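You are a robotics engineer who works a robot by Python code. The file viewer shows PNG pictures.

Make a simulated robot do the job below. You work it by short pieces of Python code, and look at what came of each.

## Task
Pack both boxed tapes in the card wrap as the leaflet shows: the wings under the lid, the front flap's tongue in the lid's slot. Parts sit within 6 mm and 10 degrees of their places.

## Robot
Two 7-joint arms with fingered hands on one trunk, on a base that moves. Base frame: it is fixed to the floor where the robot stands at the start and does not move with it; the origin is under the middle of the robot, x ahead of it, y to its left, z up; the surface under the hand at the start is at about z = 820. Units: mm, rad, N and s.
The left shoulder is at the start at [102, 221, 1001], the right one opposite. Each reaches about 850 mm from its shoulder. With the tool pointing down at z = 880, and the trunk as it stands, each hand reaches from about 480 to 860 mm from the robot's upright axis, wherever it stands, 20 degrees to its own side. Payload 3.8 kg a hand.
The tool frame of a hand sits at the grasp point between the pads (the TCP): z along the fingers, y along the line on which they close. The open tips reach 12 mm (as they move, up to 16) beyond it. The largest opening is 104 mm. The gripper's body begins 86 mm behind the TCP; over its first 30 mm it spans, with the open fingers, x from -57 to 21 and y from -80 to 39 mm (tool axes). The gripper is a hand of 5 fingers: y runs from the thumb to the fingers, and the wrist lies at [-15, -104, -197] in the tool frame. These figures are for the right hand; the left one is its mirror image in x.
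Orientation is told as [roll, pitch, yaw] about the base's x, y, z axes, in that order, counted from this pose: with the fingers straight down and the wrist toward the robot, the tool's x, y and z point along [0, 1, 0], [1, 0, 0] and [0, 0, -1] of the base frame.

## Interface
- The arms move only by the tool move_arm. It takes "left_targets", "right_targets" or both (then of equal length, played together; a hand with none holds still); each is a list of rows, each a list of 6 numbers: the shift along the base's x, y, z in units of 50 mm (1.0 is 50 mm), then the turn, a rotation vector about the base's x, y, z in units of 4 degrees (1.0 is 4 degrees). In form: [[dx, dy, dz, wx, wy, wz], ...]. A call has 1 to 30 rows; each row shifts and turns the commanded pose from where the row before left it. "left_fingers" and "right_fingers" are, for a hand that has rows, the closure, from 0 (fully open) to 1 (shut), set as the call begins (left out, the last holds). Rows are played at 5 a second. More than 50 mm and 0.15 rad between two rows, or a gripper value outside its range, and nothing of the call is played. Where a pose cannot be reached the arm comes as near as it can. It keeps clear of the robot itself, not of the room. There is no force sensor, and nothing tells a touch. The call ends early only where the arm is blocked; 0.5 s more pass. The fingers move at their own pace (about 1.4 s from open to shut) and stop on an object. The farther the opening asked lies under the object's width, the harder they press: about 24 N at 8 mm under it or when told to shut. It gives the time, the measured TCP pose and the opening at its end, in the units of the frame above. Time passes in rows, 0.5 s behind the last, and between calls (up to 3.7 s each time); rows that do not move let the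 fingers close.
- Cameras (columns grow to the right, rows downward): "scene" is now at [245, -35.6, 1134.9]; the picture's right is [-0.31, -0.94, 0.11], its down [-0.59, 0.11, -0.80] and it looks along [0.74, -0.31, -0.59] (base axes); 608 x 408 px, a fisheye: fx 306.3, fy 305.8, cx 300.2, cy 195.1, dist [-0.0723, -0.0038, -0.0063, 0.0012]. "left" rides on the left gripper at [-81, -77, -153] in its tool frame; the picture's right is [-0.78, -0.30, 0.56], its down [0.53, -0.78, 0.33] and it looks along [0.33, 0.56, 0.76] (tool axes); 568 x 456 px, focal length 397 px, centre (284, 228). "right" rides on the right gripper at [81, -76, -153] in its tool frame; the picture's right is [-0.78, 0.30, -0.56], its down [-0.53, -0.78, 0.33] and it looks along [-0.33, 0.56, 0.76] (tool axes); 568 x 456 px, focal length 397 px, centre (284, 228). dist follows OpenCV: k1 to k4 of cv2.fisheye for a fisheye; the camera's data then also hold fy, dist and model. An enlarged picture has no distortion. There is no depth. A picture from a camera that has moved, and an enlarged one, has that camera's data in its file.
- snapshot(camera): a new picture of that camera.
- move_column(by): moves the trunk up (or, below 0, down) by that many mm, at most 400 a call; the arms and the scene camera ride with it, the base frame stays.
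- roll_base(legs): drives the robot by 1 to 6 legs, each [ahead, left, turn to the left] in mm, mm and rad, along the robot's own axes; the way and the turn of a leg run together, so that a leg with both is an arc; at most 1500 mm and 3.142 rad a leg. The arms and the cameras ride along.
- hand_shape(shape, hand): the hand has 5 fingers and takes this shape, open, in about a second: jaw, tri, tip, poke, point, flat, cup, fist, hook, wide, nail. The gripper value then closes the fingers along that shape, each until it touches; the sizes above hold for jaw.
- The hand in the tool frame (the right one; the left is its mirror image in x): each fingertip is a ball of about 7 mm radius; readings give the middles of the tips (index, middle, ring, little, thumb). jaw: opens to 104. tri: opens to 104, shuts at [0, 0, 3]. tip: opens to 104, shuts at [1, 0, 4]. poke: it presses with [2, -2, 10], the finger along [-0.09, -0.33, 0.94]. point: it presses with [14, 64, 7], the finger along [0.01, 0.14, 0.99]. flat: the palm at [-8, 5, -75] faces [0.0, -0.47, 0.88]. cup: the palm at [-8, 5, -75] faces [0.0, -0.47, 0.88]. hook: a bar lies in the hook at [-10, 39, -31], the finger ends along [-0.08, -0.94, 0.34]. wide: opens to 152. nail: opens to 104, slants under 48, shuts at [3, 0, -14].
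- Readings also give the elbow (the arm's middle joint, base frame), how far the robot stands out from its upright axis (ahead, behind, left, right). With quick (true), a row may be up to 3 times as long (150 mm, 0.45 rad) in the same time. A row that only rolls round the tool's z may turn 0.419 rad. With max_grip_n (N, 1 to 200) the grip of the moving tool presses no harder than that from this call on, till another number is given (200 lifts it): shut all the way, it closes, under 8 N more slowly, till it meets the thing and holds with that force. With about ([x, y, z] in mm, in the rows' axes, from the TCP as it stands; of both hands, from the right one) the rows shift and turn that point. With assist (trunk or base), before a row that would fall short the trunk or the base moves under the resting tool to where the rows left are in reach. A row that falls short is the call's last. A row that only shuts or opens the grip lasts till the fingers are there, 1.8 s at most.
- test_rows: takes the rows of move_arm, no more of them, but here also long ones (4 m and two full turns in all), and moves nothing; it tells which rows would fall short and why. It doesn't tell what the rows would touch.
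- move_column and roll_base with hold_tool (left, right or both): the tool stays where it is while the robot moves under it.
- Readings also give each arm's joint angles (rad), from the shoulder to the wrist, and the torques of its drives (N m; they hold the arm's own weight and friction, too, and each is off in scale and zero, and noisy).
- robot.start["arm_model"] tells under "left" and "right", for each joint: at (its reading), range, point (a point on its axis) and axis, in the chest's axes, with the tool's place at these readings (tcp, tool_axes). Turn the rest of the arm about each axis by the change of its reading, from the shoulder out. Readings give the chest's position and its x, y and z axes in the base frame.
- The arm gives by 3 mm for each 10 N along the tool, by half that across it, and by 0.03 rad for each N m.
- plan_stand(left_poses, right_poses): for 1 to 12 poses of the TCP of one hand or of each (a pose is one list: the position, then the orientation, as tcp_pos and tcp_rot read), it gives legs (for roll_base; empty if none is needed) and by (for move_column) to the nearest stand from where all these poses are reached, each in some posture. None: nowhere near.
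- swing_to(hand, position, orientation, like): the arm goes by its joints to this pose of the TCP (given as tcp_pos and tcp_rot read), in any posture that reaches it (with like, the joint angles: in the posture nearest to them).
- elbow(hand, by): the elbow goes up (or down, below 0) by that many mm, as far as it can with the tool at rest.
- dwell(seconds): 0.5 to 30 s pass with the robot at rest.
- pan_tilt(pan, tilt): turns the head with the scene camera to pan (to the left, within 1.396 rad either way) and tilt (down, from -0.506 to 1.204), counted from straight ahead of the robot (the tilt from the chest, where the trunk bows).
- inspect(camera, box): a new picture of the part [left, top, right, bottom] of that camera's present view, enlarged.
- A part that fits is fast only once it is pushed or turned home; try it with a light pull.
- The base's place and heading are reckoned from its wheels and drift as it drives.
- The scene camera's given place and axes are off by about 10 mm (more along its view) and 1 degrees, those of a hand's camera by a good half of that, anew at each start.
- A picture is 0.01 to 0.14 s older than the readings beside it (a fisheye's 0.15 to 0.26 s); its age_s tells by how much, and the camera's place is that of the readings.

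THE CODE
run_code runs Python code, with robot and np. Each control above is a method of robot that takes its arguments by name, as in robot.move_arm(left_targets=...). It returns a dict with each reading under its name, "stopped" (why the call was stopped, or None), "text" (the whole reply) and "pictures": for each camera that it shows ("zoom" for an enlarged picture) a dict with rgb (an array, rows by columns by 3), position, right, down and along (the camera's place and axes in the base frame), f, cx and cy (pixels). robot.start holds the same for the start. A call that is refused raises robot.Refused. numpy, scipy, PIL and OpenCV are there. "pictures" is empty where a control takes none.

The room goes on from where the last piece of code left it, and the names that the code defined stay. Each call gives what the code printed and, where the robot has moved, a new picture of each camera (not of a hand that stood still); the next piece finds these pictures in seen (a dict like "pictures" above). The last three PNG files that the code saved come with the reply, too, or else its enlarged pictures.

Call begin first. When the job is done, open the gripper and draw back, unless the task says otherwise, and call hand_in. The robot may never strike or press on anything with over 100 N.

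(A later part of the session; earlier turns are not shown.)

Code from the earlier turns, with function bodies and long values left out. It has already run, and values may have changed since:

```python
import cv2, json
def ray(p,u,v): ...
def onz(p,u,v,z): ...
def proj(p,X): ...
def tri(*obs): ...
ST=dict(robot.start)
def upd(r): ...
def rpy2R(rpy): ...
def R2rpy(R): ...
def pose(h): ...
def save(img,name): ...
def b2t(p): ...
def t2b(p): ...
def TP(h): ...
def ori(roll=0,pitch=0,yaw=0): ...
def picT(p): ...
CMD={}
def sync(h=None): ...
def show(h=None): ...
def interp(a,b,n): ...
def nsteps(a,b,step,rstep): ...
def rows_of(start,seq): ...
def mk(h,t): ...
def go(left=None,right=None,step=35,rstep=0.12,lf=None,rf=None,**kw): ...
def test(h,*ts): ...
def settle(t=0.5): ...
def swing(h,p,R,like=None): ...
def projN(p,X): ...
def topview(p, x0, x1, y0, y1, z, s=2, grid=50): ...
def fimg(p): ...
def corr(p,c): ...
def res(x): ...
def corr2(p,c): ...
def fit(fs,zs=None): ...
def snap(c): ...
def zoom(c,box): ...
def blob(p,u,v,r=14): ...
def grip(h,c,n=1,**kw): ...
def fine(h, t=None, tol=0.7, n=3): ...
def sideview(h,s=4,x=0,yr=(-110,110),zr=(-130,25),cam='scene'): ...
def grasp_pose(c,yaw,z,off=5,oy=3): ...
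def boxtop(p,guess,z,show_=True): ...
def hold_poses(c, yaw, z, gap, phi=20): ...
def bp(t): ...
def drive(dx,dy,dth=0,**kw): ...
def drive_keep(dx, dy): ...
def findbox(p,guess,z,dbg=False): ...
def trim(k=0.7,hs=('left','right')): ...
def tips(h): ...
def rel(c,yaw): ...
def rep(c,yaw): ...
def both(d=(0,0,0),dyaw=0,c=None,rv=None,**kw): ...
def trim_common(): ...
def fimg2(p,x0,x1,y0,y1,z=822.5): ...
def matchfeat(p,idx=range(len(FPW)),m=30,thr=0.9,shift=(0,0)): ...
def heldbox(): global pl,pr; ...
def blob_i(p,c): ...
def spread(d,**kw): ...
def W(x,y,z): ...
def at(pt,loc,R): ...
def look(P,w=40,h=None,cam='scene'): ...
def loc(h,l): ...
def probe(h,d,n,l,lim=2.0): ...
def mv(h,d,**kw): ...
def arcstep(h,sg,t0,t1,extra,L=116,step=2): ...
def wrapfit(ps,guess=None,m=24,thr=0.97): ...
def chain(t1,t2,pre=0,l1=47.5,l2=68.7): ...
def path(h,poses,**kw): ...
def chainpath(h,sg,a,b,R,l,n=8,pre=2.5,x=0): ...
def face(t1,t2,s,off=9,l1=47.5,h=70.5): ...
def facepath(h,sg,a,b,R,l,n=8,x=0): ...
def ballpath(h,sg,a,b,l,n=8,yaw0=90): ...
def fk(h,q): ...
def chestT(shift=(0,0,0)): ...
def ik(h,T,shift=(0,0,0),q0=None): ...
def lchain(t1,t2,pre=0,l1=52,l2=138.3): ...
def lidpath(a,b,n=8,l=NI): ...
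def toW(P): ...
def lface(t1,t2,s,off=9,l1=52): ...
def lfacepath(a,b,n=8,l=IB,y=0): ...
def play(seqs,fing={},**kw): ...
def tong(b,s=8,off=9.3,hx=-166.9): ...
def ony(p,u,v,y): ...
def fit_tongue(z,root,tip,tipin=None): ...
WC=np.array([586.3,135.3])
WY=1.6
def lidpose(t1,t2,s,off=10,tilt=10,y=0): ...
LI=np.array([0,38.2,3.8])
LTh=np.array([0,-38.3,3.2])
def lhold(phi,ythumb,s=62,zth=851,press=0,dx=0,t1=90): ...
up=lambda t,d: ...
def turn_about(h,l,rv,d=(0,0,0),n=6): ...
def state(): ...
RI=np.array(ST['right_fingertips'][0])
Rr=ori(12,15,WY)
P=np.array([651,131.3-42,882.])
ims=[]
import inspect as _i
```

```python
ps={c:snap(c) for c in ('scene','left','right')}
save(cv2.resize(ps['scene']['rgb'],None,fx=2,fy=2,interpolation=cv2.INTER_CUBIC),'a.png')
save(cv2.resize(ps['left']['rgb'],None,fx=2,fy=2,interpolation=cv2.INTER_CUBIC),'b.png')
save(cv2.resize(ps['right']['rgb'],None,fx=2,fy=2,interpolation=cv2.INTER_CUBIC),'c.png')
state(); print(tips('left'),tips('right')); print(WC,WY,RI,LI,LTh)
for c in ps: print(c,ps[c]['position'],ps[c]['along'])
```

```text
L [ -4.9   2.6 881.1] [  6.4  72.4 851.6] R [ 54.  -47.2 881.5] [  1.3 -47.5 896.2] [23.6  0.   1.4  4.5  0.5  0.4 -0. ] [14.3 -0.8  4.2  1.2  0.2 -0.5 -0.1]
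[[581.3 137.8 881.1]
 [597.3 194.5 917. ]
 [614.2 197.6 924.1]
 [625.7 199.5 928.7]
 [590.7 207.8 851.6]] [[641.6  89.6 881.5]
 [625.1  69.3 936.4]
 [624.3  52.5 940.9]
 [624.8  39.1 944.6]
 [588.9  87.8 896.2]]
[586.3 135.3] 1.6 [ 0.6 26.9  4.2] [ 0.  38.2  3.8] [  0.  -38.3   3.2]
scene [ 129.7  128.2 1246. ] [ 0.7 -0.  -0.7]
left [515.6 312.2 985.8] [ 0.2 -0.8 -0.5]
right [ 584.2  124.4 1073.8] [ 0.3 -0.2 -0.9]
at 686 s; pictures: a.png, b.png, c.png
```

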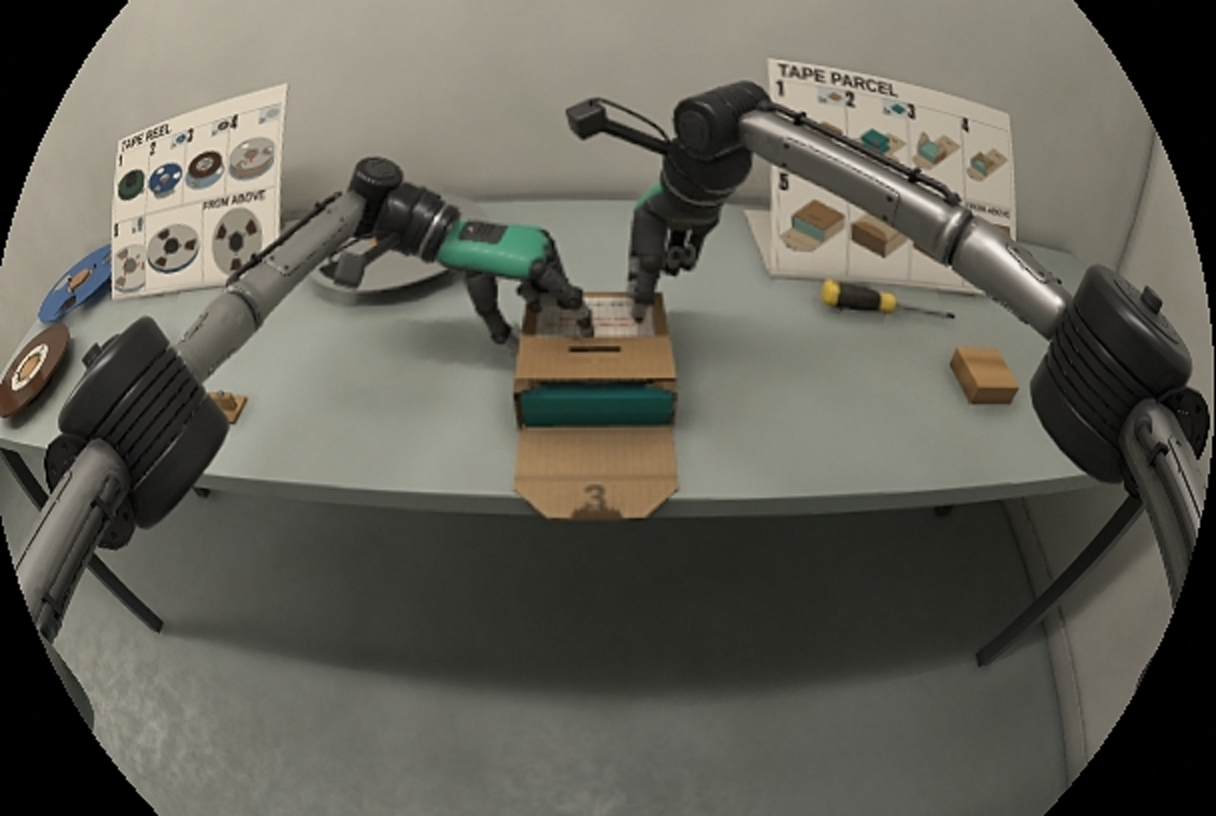

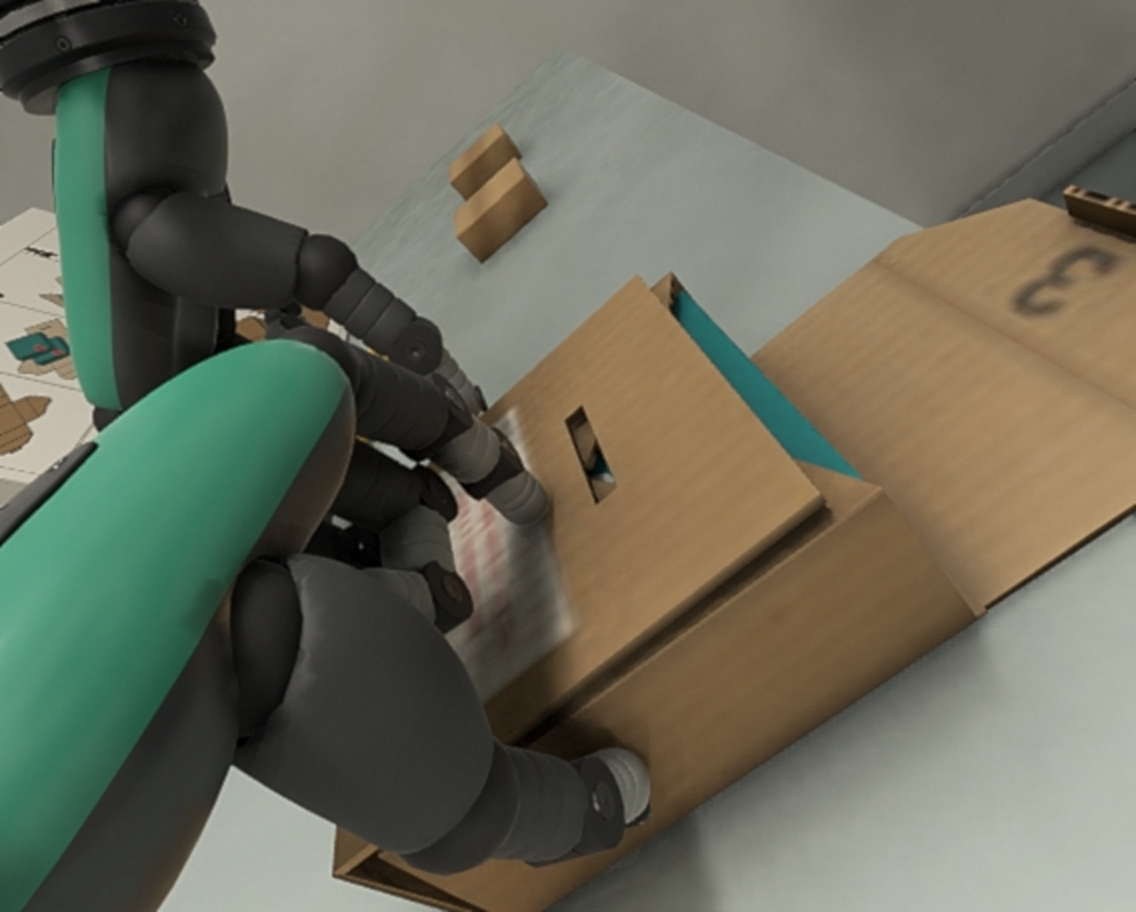

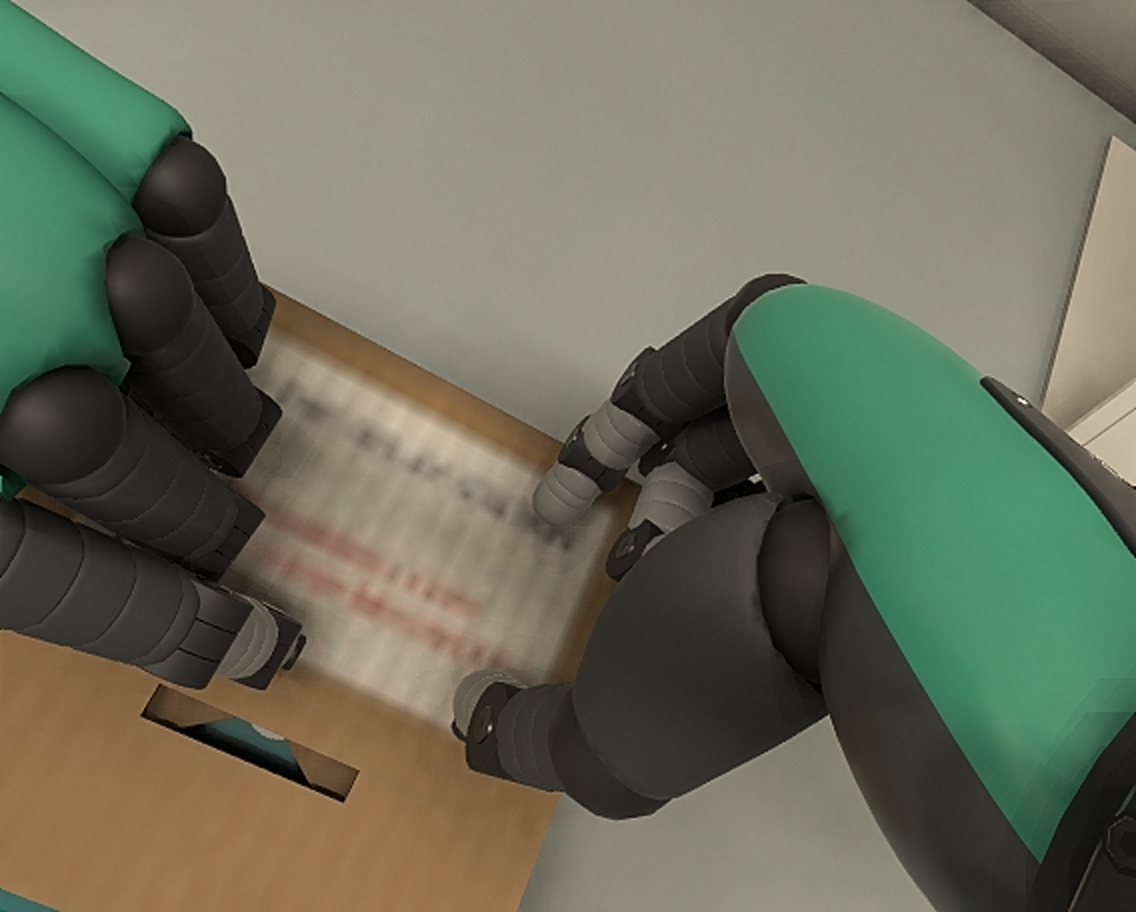

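```python
def lv(name='b.png',z=874.5):
    p=snap('left'); im=topview(p,470,670,40,220,z,s=4,grid=10); save(im,name); return p
R2=ori(12,22,WY)
print(test('right',at((668,89,892),RI,R2),at((668,89,867),RI,R2),at((650,89,867),RI,R2)))
mv('right',(0,0,13),step=7)
go(right=at((670,89,892),RI,R2),step=12)
show(); state(); print(tips('right'))
lv('a.png')
save(cv2.resize(snap('right')['rgb'],None,fx=2,fy=2,interpolation=cv2.INTER_CUBIC),'c.png')
```

```text
every row is in reach
right fingertips at the last pose, as now bent (base frame): [[775.0, 84.0, 867.0], [760.0, 68.0, 923.0], [754.0, 52.0, 929.0], [750.0, 40.0, 932.0], [727.0, 99.0, 889.0]]
left T [585.8 172.7 870.5] rpy [  0.3 -22.9 -98.5] err [-1.2  2.7  1.2] rerr [-0.2 -0.2  0. ] w 62.6 elb [ 301.4  386.3 1046.1] q [1.442, 0.222, -1.058, 0.489, 2.094, -1.477, -1.592]
right T [647.4  85.1 906.4] rpy [11.7 21.8  1.6] err [ 0.8 -1.8  0.6] rerr [-0.3 -0.2  0.1] w 41.7 elb [ 302.5  -56.  1116.9] q [1.705, -0.031, -1.346, 0.344, 1.415, -1.299, 0.421]
L [ -5.5   1.8 881.8] [  6.6  72.9 852.3] R [ 84.2 -51.1 892.9] [ 32.2 -51.5 913.8] [23.4  0.3  1.2  4.2  0.5  0.2  0. ] [17.9 -1.   2.   2.3  0.1  0.5  0. ]
[[671.9  86.6 892.9]
 [660.9  66.9 949.6]
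 [660.7  50.1 954.3]
 [661.7  36.7 958.1]
 [619.9  84.7 913.8]]
at 688 s; pictures: scene, right, a.png, c.png
```

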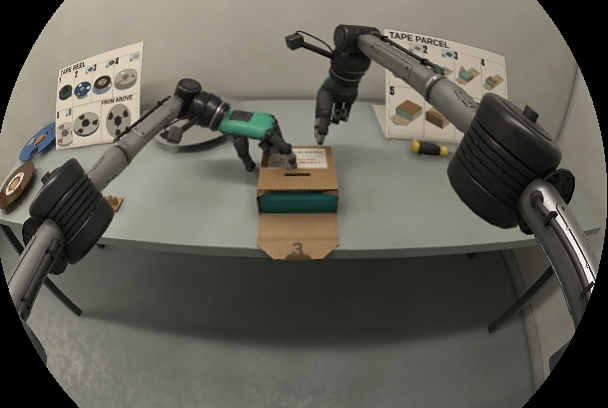

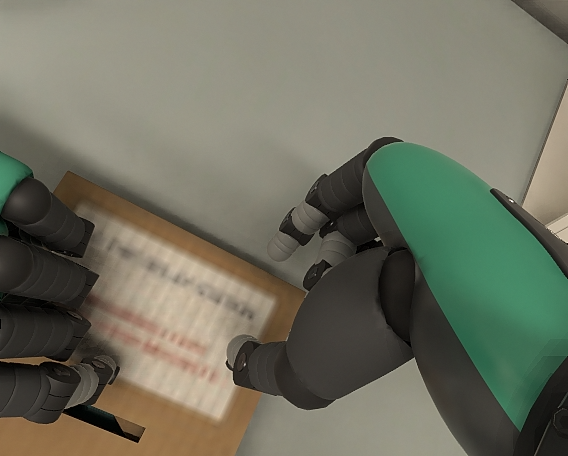

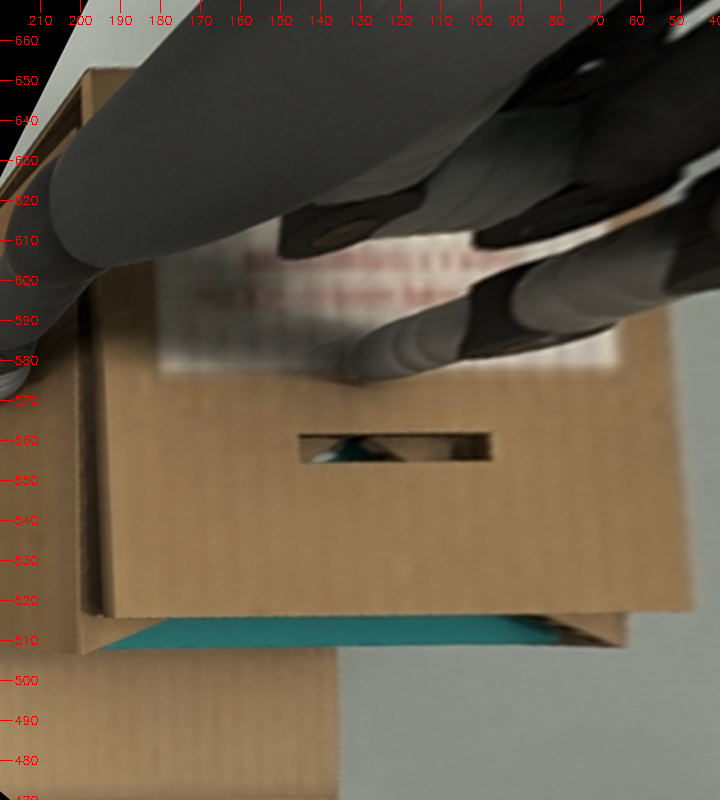

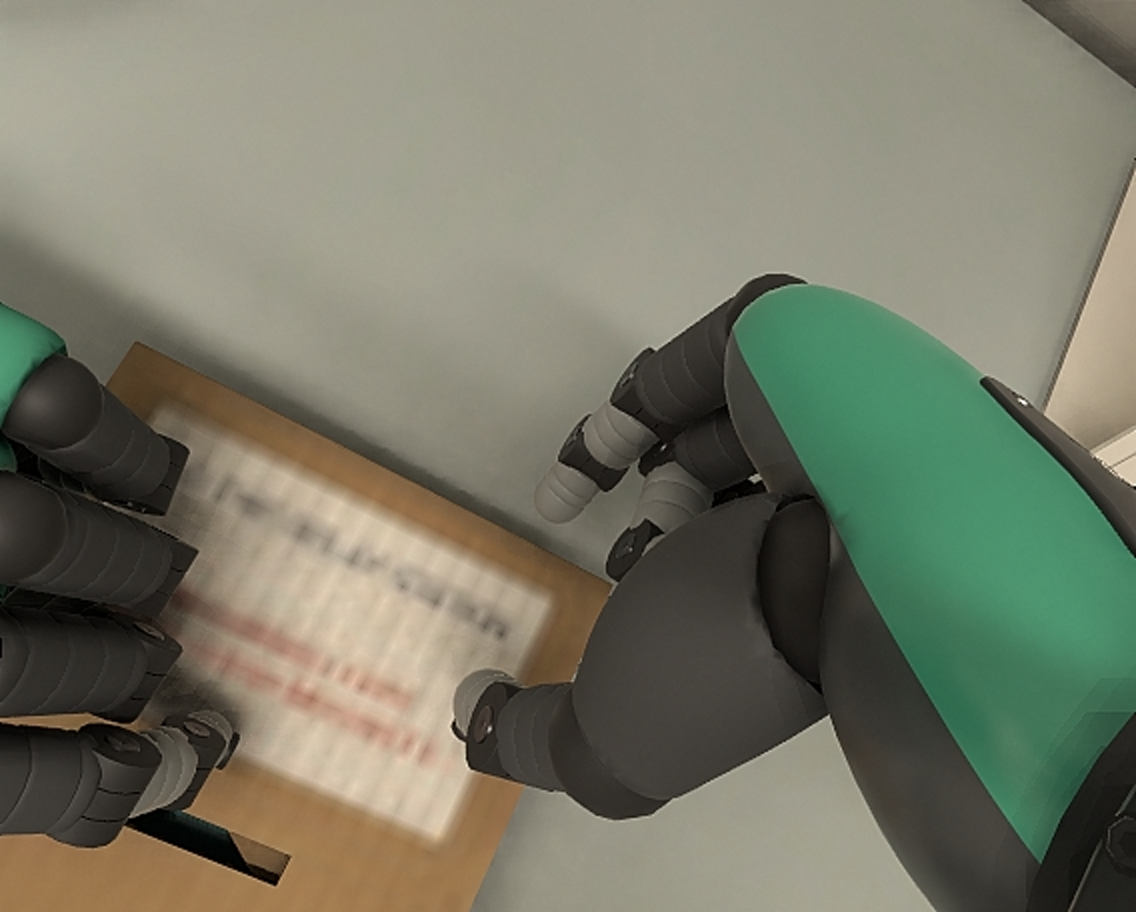

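```python
go(right=at((668,109,892),RI,R2),step=12)
go(right=at((668,109,867.5),RI,R2),step=8)
show(); print(tips('right'))
probe('right',(-2,0,0),4,RI,lim=3)
lv('a.png')
p=snap('right'); save(topview(p,530,690,40,220,874.5,s=4,grid=10),'c.png')
```

```text
left T [585.7 172.6 870.3] rpy [  0.3 -22.9 -98.5] err [-1.2  2.6  1. ] rerr [-0.2 -0.2  0. ] w 62.8 elb [ 301.5  384.8 1048.2] q [1.442, 0.223, -1.058, 0.49, 2.094, -1.477, -1.592]
right T [643.2 105.1 880.4] rpy [11.7 21.7  1.7] err [-1.4 -1.8 -0.9] rerr [-0.2 -0.3  0.2] w 41.7 elb [ 298.8  -34.4 1104.5] q [1.676, -0.119, -1.36, 0.239, 1.417, -1.244, 0.4]
[[667.7 106.7 867. ]
 [656.6  86.9 923.6]
 [656.5  70.1 928.3]
 [657.4  56.7 932.1]
 [615.7 104.7 887.8]]
[666.  109.  867.5] [666.7 109.1 867.3] 0.7 [  0.1  27.8   3.5  -0.3 -28.3   3.3] [17.9 -1.   1.9  1.8  0.2  0.5 -0.1]
[664.  109.  867.5] [663.8 108.3 867.3] -0.2 [  0.1  27.8   3.5  -0.3 -28.3   3.3] [18.1 -1.6  2.5  1.6  0.2  0.4 -0.1]
[662.  109.  867.5] [663.7 108.7 866.4] 1.6 [  0.1  27.8   3.5  -0.3 -28.3   3.3] [17.6 -1.2  2.3  2.   0.1  0.2 -0. ]
[660.  109.  867.5] [661.7 109.1 866.6] 1.6 [ -0.3  29.5   4.6  -0.3 -28.3   3.3] [17.2 -1.4  2.9  1.6  0.2 -0.2 -0.1]
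at 693 s; pictures: scene, right, a.png, c.png
```

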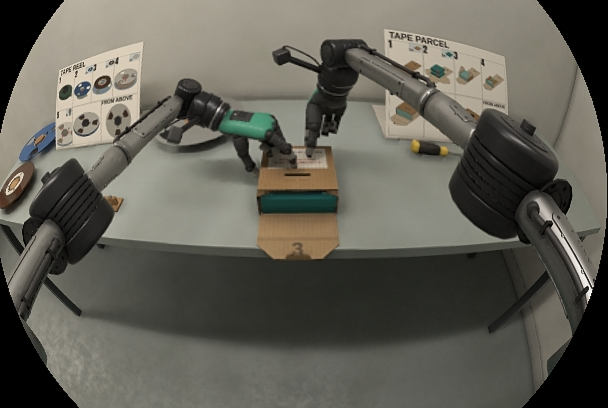

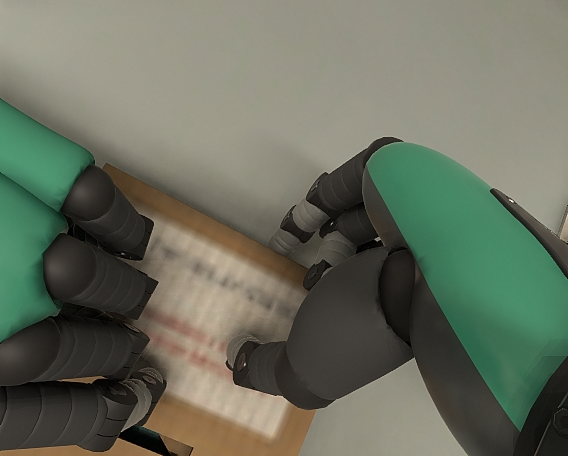

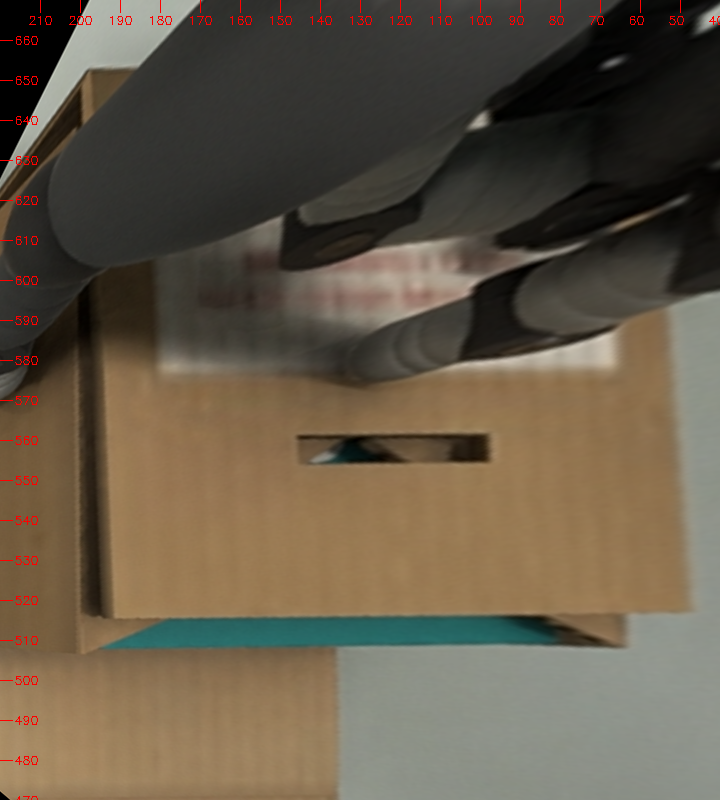

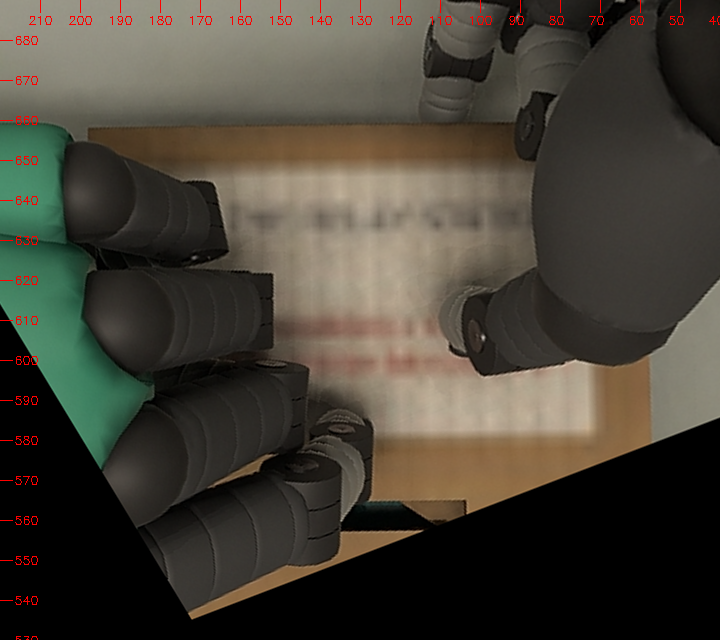

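```python
for i in range(3):
    go(left=CMD['left'][0]+np.array([-1.5,0,0]),right=CMD['right'][0]+np.array([-1.5,0,0]))
    print(tips('right')[0],np.array(ST['right_fingertips'])[0],tips('left')[0],np.array(ST['left_fingertips'])[0],np.array(ST['right_joint torques']))
show()
lv('a.png')
p=snap('right'); save(topview(p,530,690,40,220,874.5,s=4,grid=10),'c.png')
```

```text
[663.6 108.8 865.6] [ 0.5 29.5  4.4] [578.3 136.  881.4] [-0.8 37.7  3.3] [17.5 -1.5  2.9  2.5  0.4 -0.1 -0. ]
[661.6 108.8 865.8] [ 0.5 29.5  4.4] [575.9 135.4 881.9] [-0.8 37.7  3.3] [17.3 -1.6  3.1  2.4  0.4 -0.1 -0. ]
[657.5 109.8 866.3] [ 0.9 27.6  4.4] [576.1 135.8 881.7] [-0.8 37.7  3.3] [17.1 -2.1  3.4  3.1  0.6 -0.2 -0. ]
left T [582.2 171.3 870.2] rpy [  0.3 -22.7 -98.6] err [-0.2  1.4  0.9] rerr [-0.1 -0.3 -0.1] w 62.8 elb [ 300.4  396.2 1040.1] q [1.419, 0.258, -1.056, 0.571, 2.093, -1.454, -1.559]
right T [633.4 107.4 880.3] rpy [11.6 21.5  1.5] err [ 1.3  0.5 -1. ] rerr [-0.3 -0.5  0. ] w 41.8 elb [ 305.9  -82.1 1096.9] q [1.646, 0.045, -1.379, 0.562, 1.384, -1.265, 0.564]
at 695 s; pictures: scene, right, left, a.png, c.png
```

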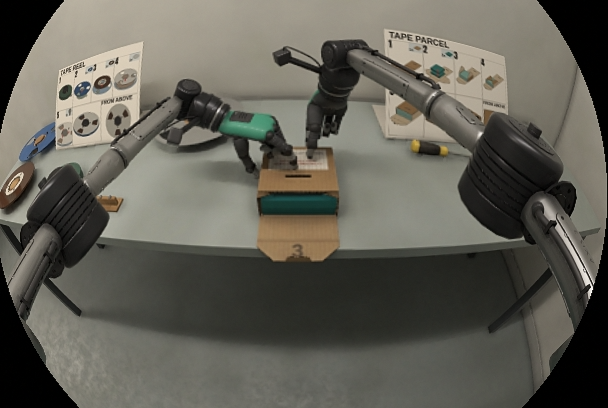

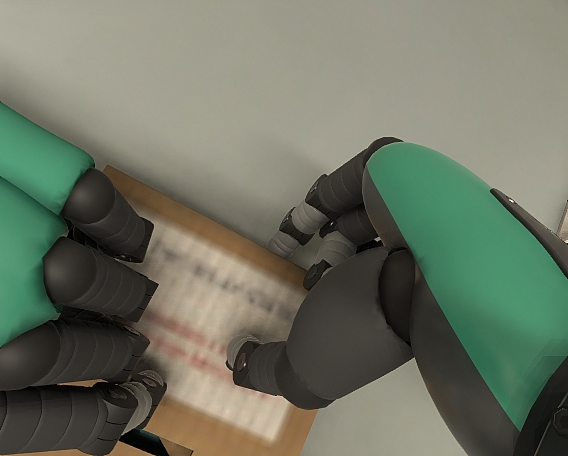

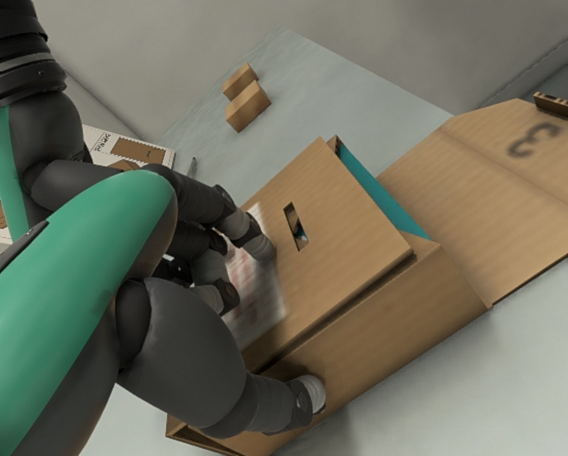

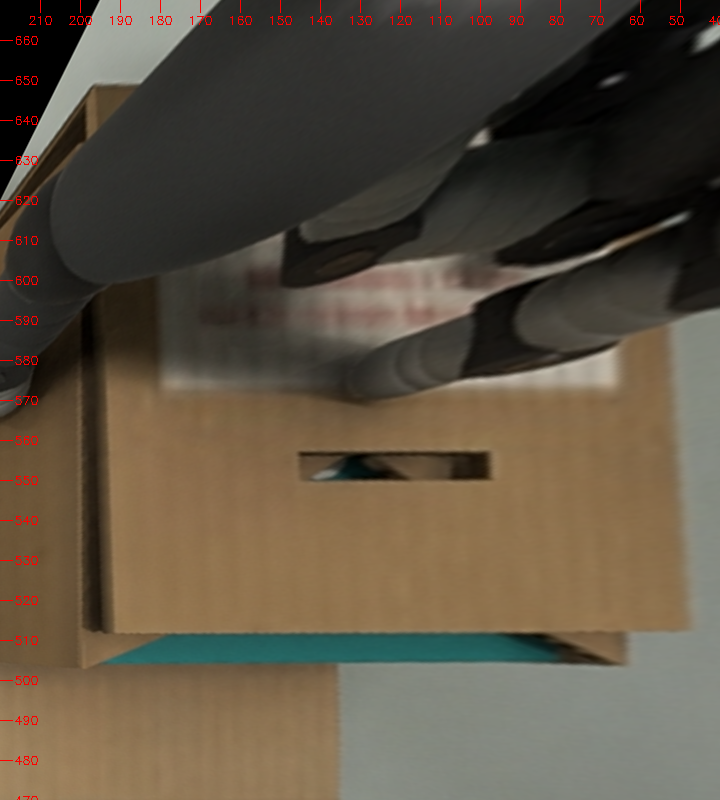

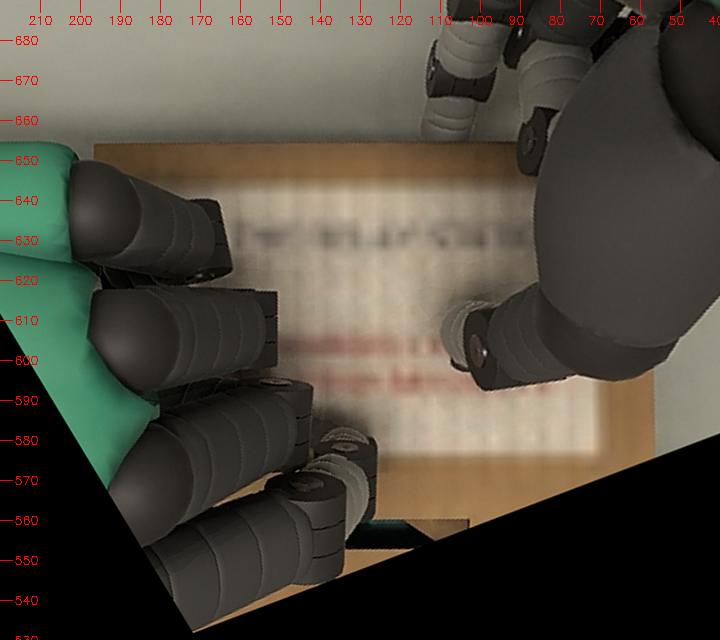

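```python
for k in range(4):
    turn_about('right',RI,(0,-2,0),n=1)
    print(tips('right')[[0,4]],np.array(ST['right_fingertips'])[[0,4]].ravel(),tips('left')[0],np.array(ST['right_joint torques']))
show()
lv('a.png')
save(cv2.resize(snap('left')['rgb'],None,fx=2,fy=2,interpolation=cv2.INTER_CUBIC),'c.png')
```

```text
[[657.5 109.9 866.6]
 [605.3 107.3 886.4]] [  0.9  27.6   4.4  -0.3 -28.3   3.3] [575.9 135.7 881.7] [17.3 -2.   4.3  2.8  0.5  0.1 -0. ]
[[658.6 107.7 866.6]
 [605.6 105.1 884.4]] [  0.9  27.6   4.4  -0.3 -28.3   3.3] [575.8 135.4 881.7] [17.2 -1.9  4.9  2.5  0.5  0.1 -0.1]
[[657.8 107.8 867. ]
 [604.2 105.3 882.9]] [  0.9  27.6   4.4  -0.3 -28.3   3.3] [575.7 135.5 881.6] [16.8 -1.4  4.9  2.8  0.3  0.1 -0.1]
[[657.8 107.7 867.8]
 [603.8 104.7 882. ]] [  0.9  27.6   4.4  -0.3 -28.3   3.3] [575.7 135.5 881.5] [15.5 -2.4  4.8  2.4  0.4  0.1 -0.1]
left T [581.8 171.  870. ] rpy [  0.3 -22.7 -98.6] err [-0.6  1.   0.7] rerr [-0.1 -0.3 -0.1] w 62.6 elb [ 300.4  396.2 1040.1] q [1.419, 0.258, -1.056, 0.571, 2.093, -1.454, -1.56]
right T [632.1 105.1 878.4] rpy [11.7 13.8  1.7] err [ 1.7 -1.7  0.5] rerr [-0.  -0.2  0.2] w 41.9 elb [ 299.8 -132.1 1087.8] q [1.614, 0.223, -1.415, 0.916, 1.276, -1.164, 0.752]
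at 697 s; pictures: scene, right, a.png, c.png
```

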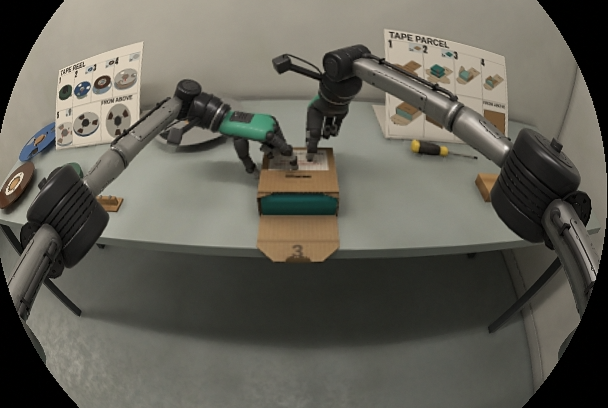

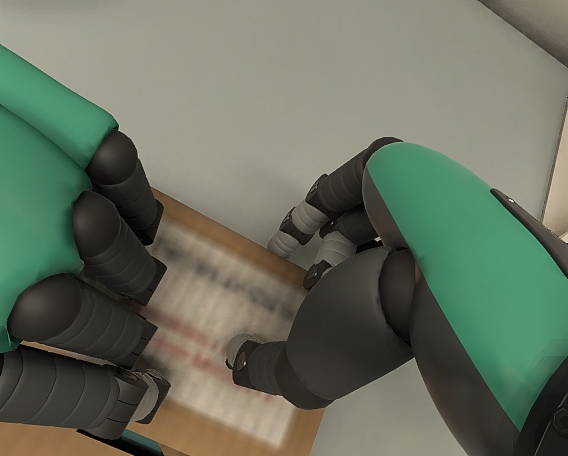

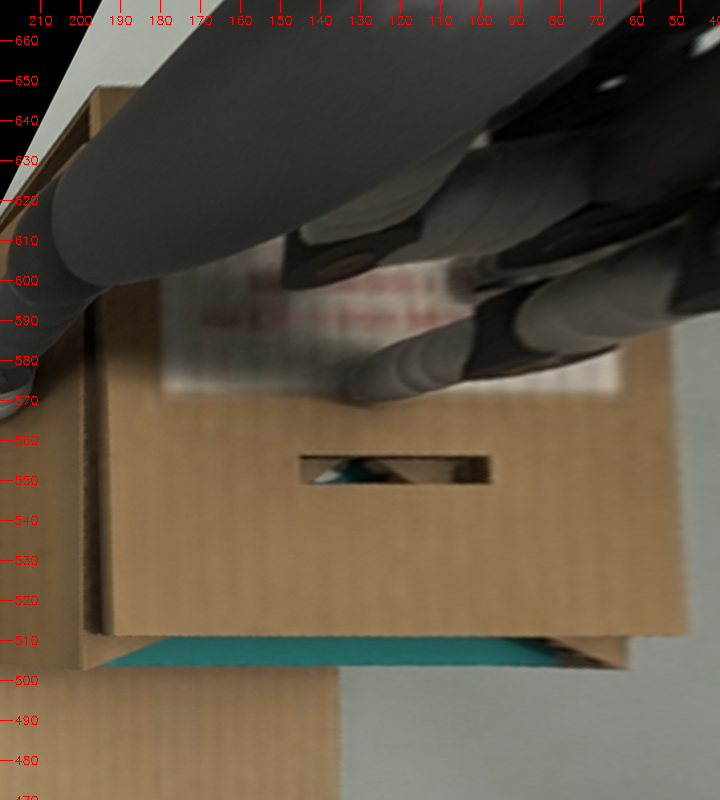

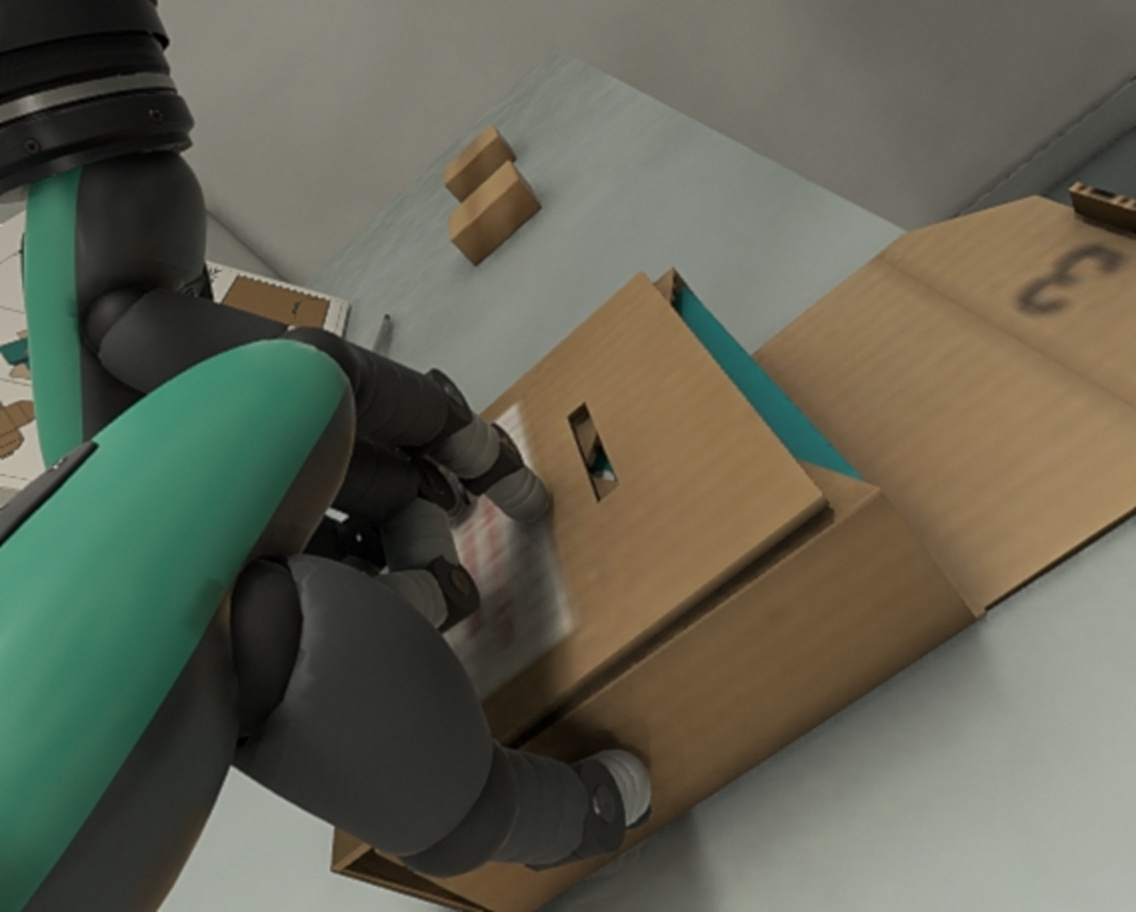

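```python
mv('right',(0,0,-1))
LHOLD=CMD['left']
mv('left',(0,3,4),step=3)
mv('left',(0,6,8),step=5)
show(); print(tips('right')[[0,4]])
lv('a.png')
save(cv2.resize(snap('left')['rgb'],None,fx=2,fy=2,interpolation=cv2.INTER_CUBIC),'c.png')
```

```text
left T [582.  179.3 880.8] rpy [  0.2 -22.6 -98.5] err [-0.5  0.3 -0.5] rerr [ 0.1 -0.2 -0. ] w 61.4 elb [ 298.   403.7 1044.6] q [1.429, 0.281, -1.047, 0.592, 2.089, -1.471, -1.543]
right T [631.8 105.6 878.1] rpy [11.8 13.9  1.8] err [ 1.4 -1.3  1.2] rerr [ 0.  -0.1  0.3] w 42.7 elb [ 298.5 -131.4 1085.9] q [1.613, 0.223, -1.414, 0.916, 1.278, -1.164, 0.75]
[[657.1 107.4 868.6]
 [601.7 104.5 882. ]]
at 699 s; pictures: scene, left, a.png, c.png
```

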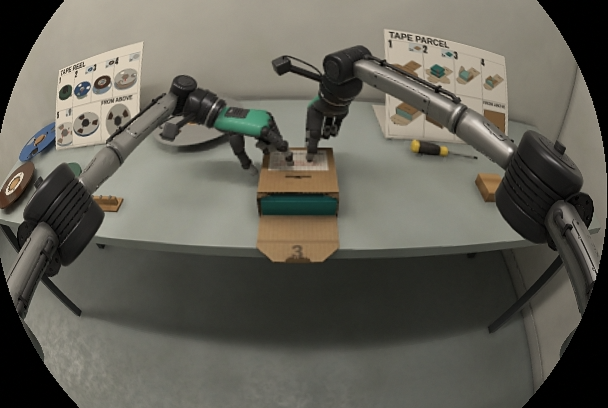

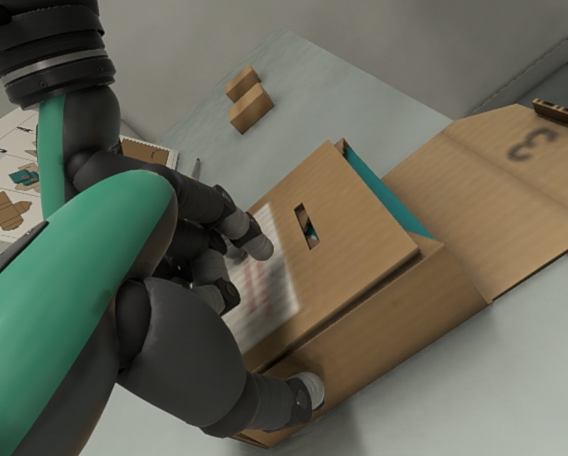

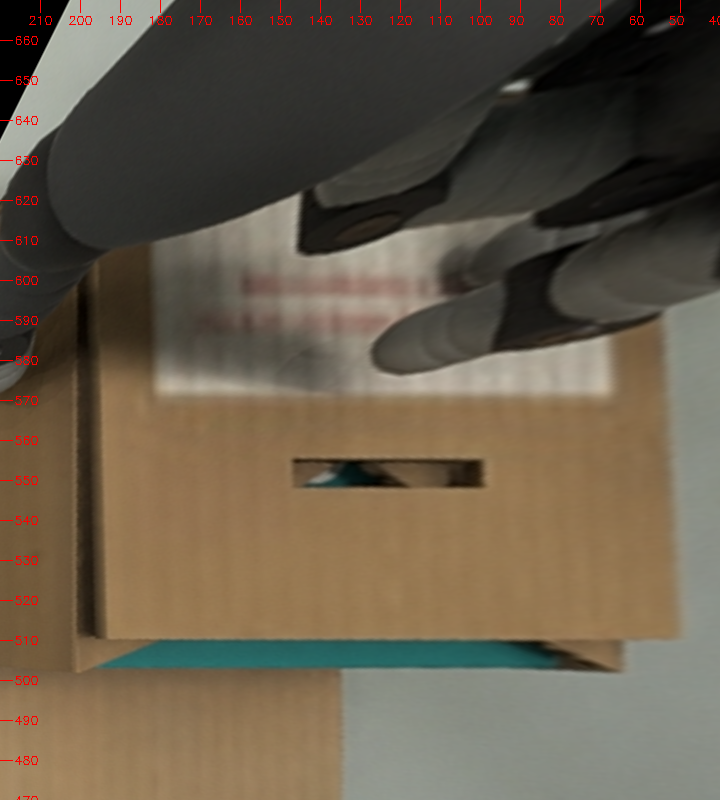

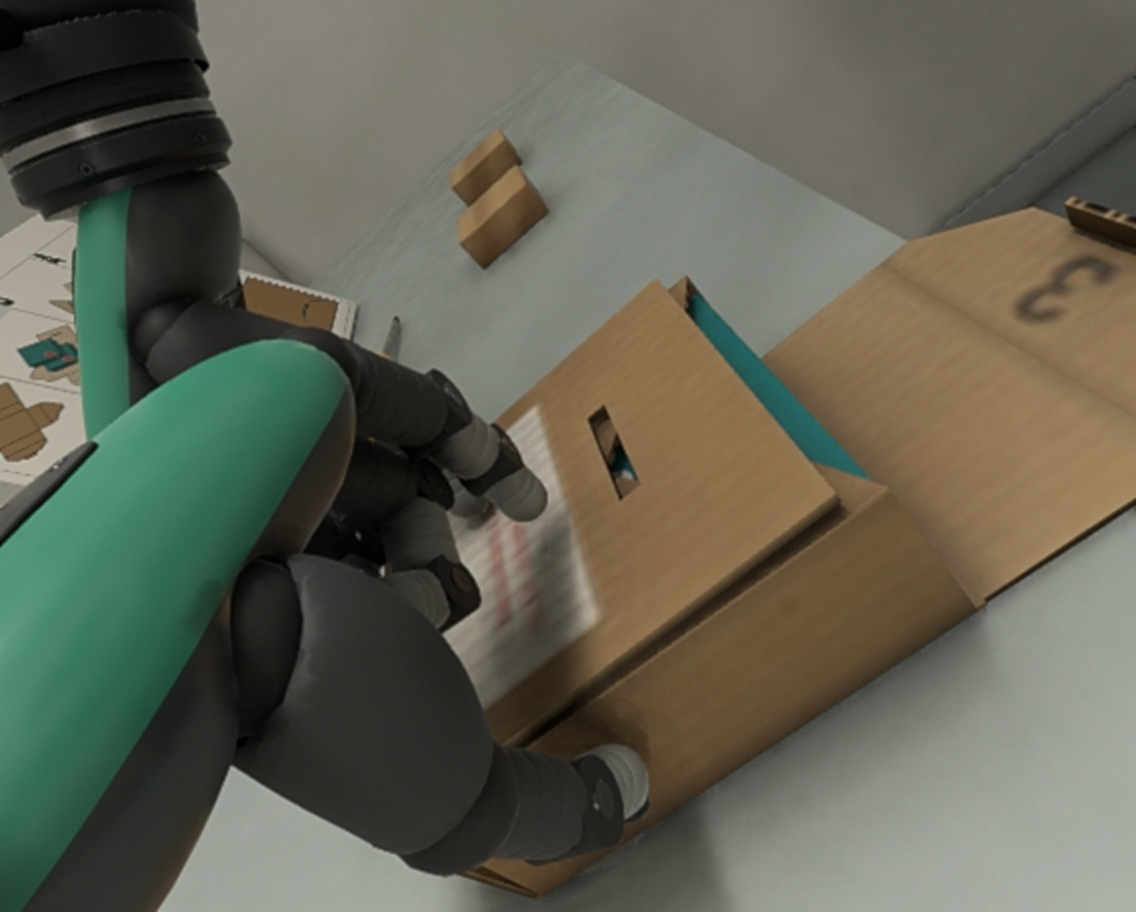

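```python
A=((570,215,925),ori(0,-23,-98))
B=((490,215,935),ori(0,-28,-55))
C=((450,165,905),ori(0,-42,-15))
print(test('left',A,B,C))
go(left=A,step=20); go(left=B,lf=0.9); go(left=C)
show()
p=snap('left'); print(p['position'],p['along'])
save(cv2.resize(p['rgb'],None,fx=2,fy=2,interpolation=cv2.INTER_CUBIC),'c.png')
```

```text
every row is in reach
left fingertips at the last pose, as now bent (base frame): [[636.0, 207.0, 927.0], [588.0, 250.0, 937.0], [590.0, 269.0, 942.0], [592.0, 280.0, 945.0], [588.0, 240.0, 876.0]]
left T [448.5 167.5 903.3] rpy [ -0.3 -42.1 -14.5] err [-1.5  2.5 -1.7] rerr [-0.2 -0.1  0.3] w 9.4 elb [128.9 536.4 920. ] q [0.607, 0.78, -1.002, 2.358, -0.408, -1.082, 1.19]
right T [631.4 105.8 878.4] rpy [11.9 13.9  1.8] err [ 1.  -1.1  1.5] rerr [ 0.1 -0.1  0.3] w 40.7 elb [ 302.4 -129.6 1092.9] q [1.628, 0.225, -1.449, 0.915, 1.309, -1.148, 0.752]
[270.3 122.1 970.4] [ 1.   0.1 -0.2]
at 704 s; pictures: scene, left, c.png
```

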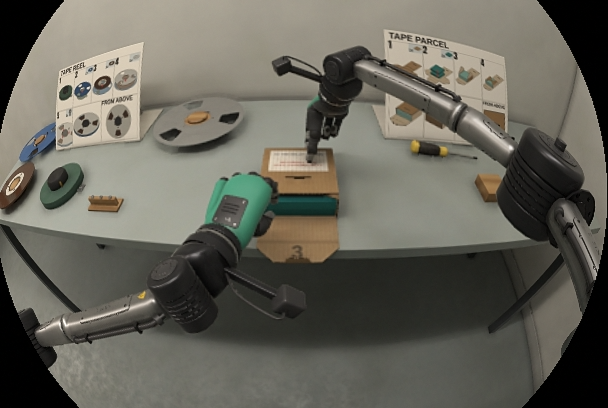

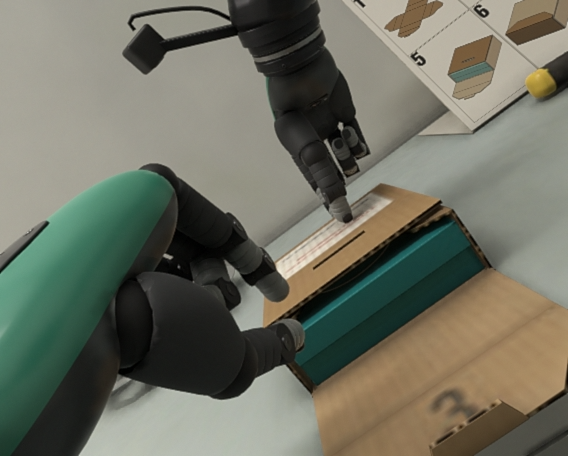

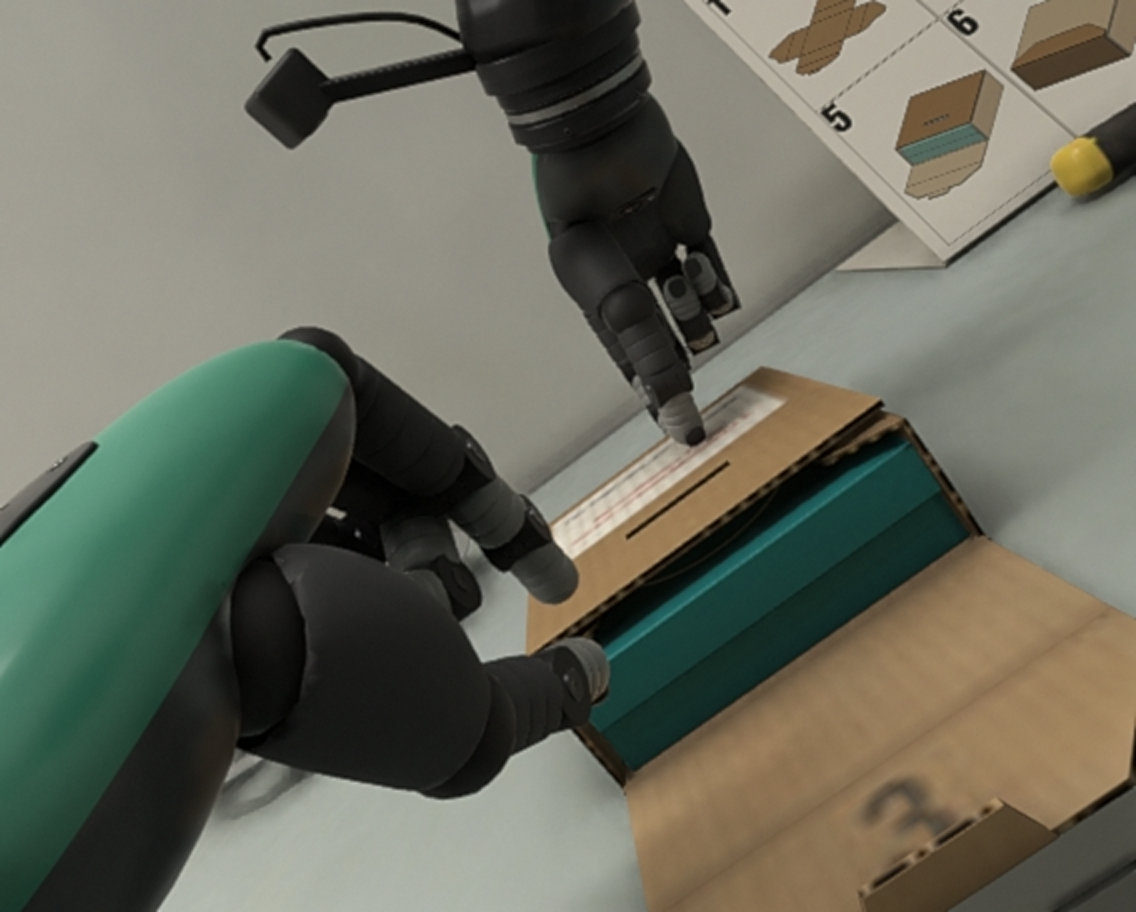

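```python
z=zoom('left',[270,170,510,410])
save(z['rgb'],'a.png'); print(z['rgb'].shape)
z2=look(np.array([540,128,860]),w=55,h=45); save(z2['rgb'],'b.png'); print(z2['rgb'].shape)
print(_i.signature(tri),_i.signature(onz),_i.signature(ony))
ZL=z; ZS=z2
```

```text
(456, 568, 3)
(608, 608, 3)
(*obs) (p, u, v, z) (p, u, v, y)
at 704 s; pictures: a.png, b.png
```

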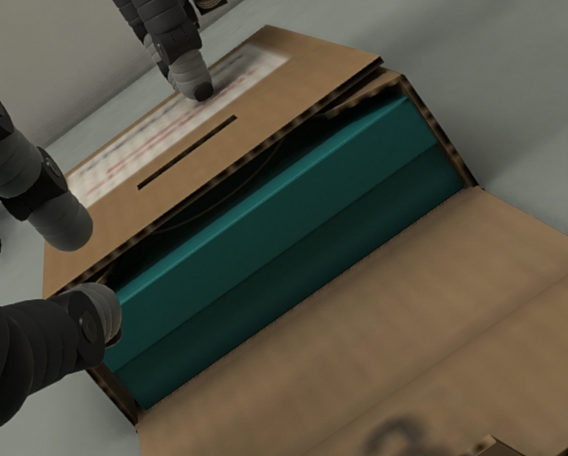

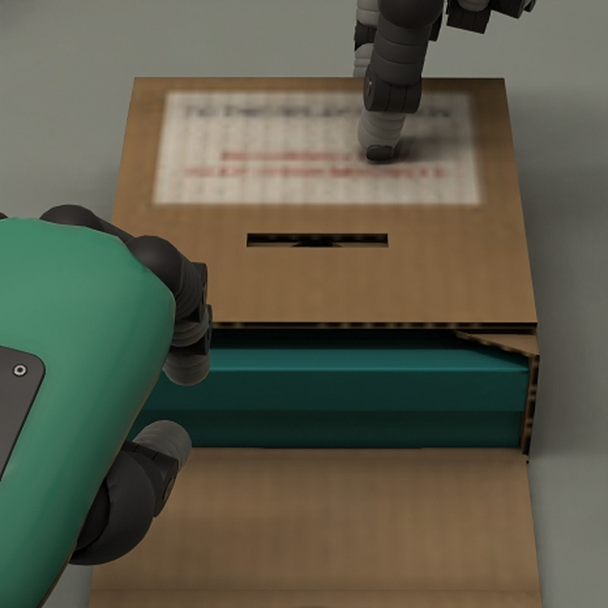

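```python
LT9=np.array(ST['left_fingertips'])[4]; print(LT9,np.array(ST['left_fingertips']))
RP=ori(0,-20,-10)
print(test('left',at((455,140,870),LT9,RP),at((455,140,828),LT9,RP)))
go(left=at((452,140,880),LT9,RP),step=20)
go(left=at((455,140,842),LT9,RP),step=12)
show('left'); print(tips('left'))
save(cv2.resize(snap('left')['rgb'],None,fx=2,fy=2,interpolation=cv2.INTER_CUBIC),'c.png')
```

```text
[  0.  -13.5   3.5] [[ -0.8  10.9   3.5]
 [  8.8  -3.2 -47.2]
 [ 25.   -7.2 -55.1]
 [ 36.8  -8.4 -61.1]
 [  0.  -13.5   3.5]]
every row is in reach
left fingertips at the last pose, as now bent (base frame): [[628.0, 186.0, 835.0], [605.0, 210.0, 878.0], [608.0, 227.0, 885.0], [611.0, 239.0, 890.0], [608.0, 199.0, 828.0]]
left T [463.4 139.1 848.5] rpy [  0.1 -19.9 -10.1] err [-2.9  1.1 -1.4] rerr [ 0.1  0.1 -0.1] w 9.5 elb [180.7 474.6 909.5] q [0.764, 0.527, -1.011, 2.133, -0.017, -1.368, 0.998]
[[474.6 136.3 848.9]
 [446.2 151.1 891.8]
 [442.6 168.1 897.9]
 [441.6 180.3 903.1]
 [452.1 141.1 840.6]]
at 707 s; pictures: scene, left, c.png
```

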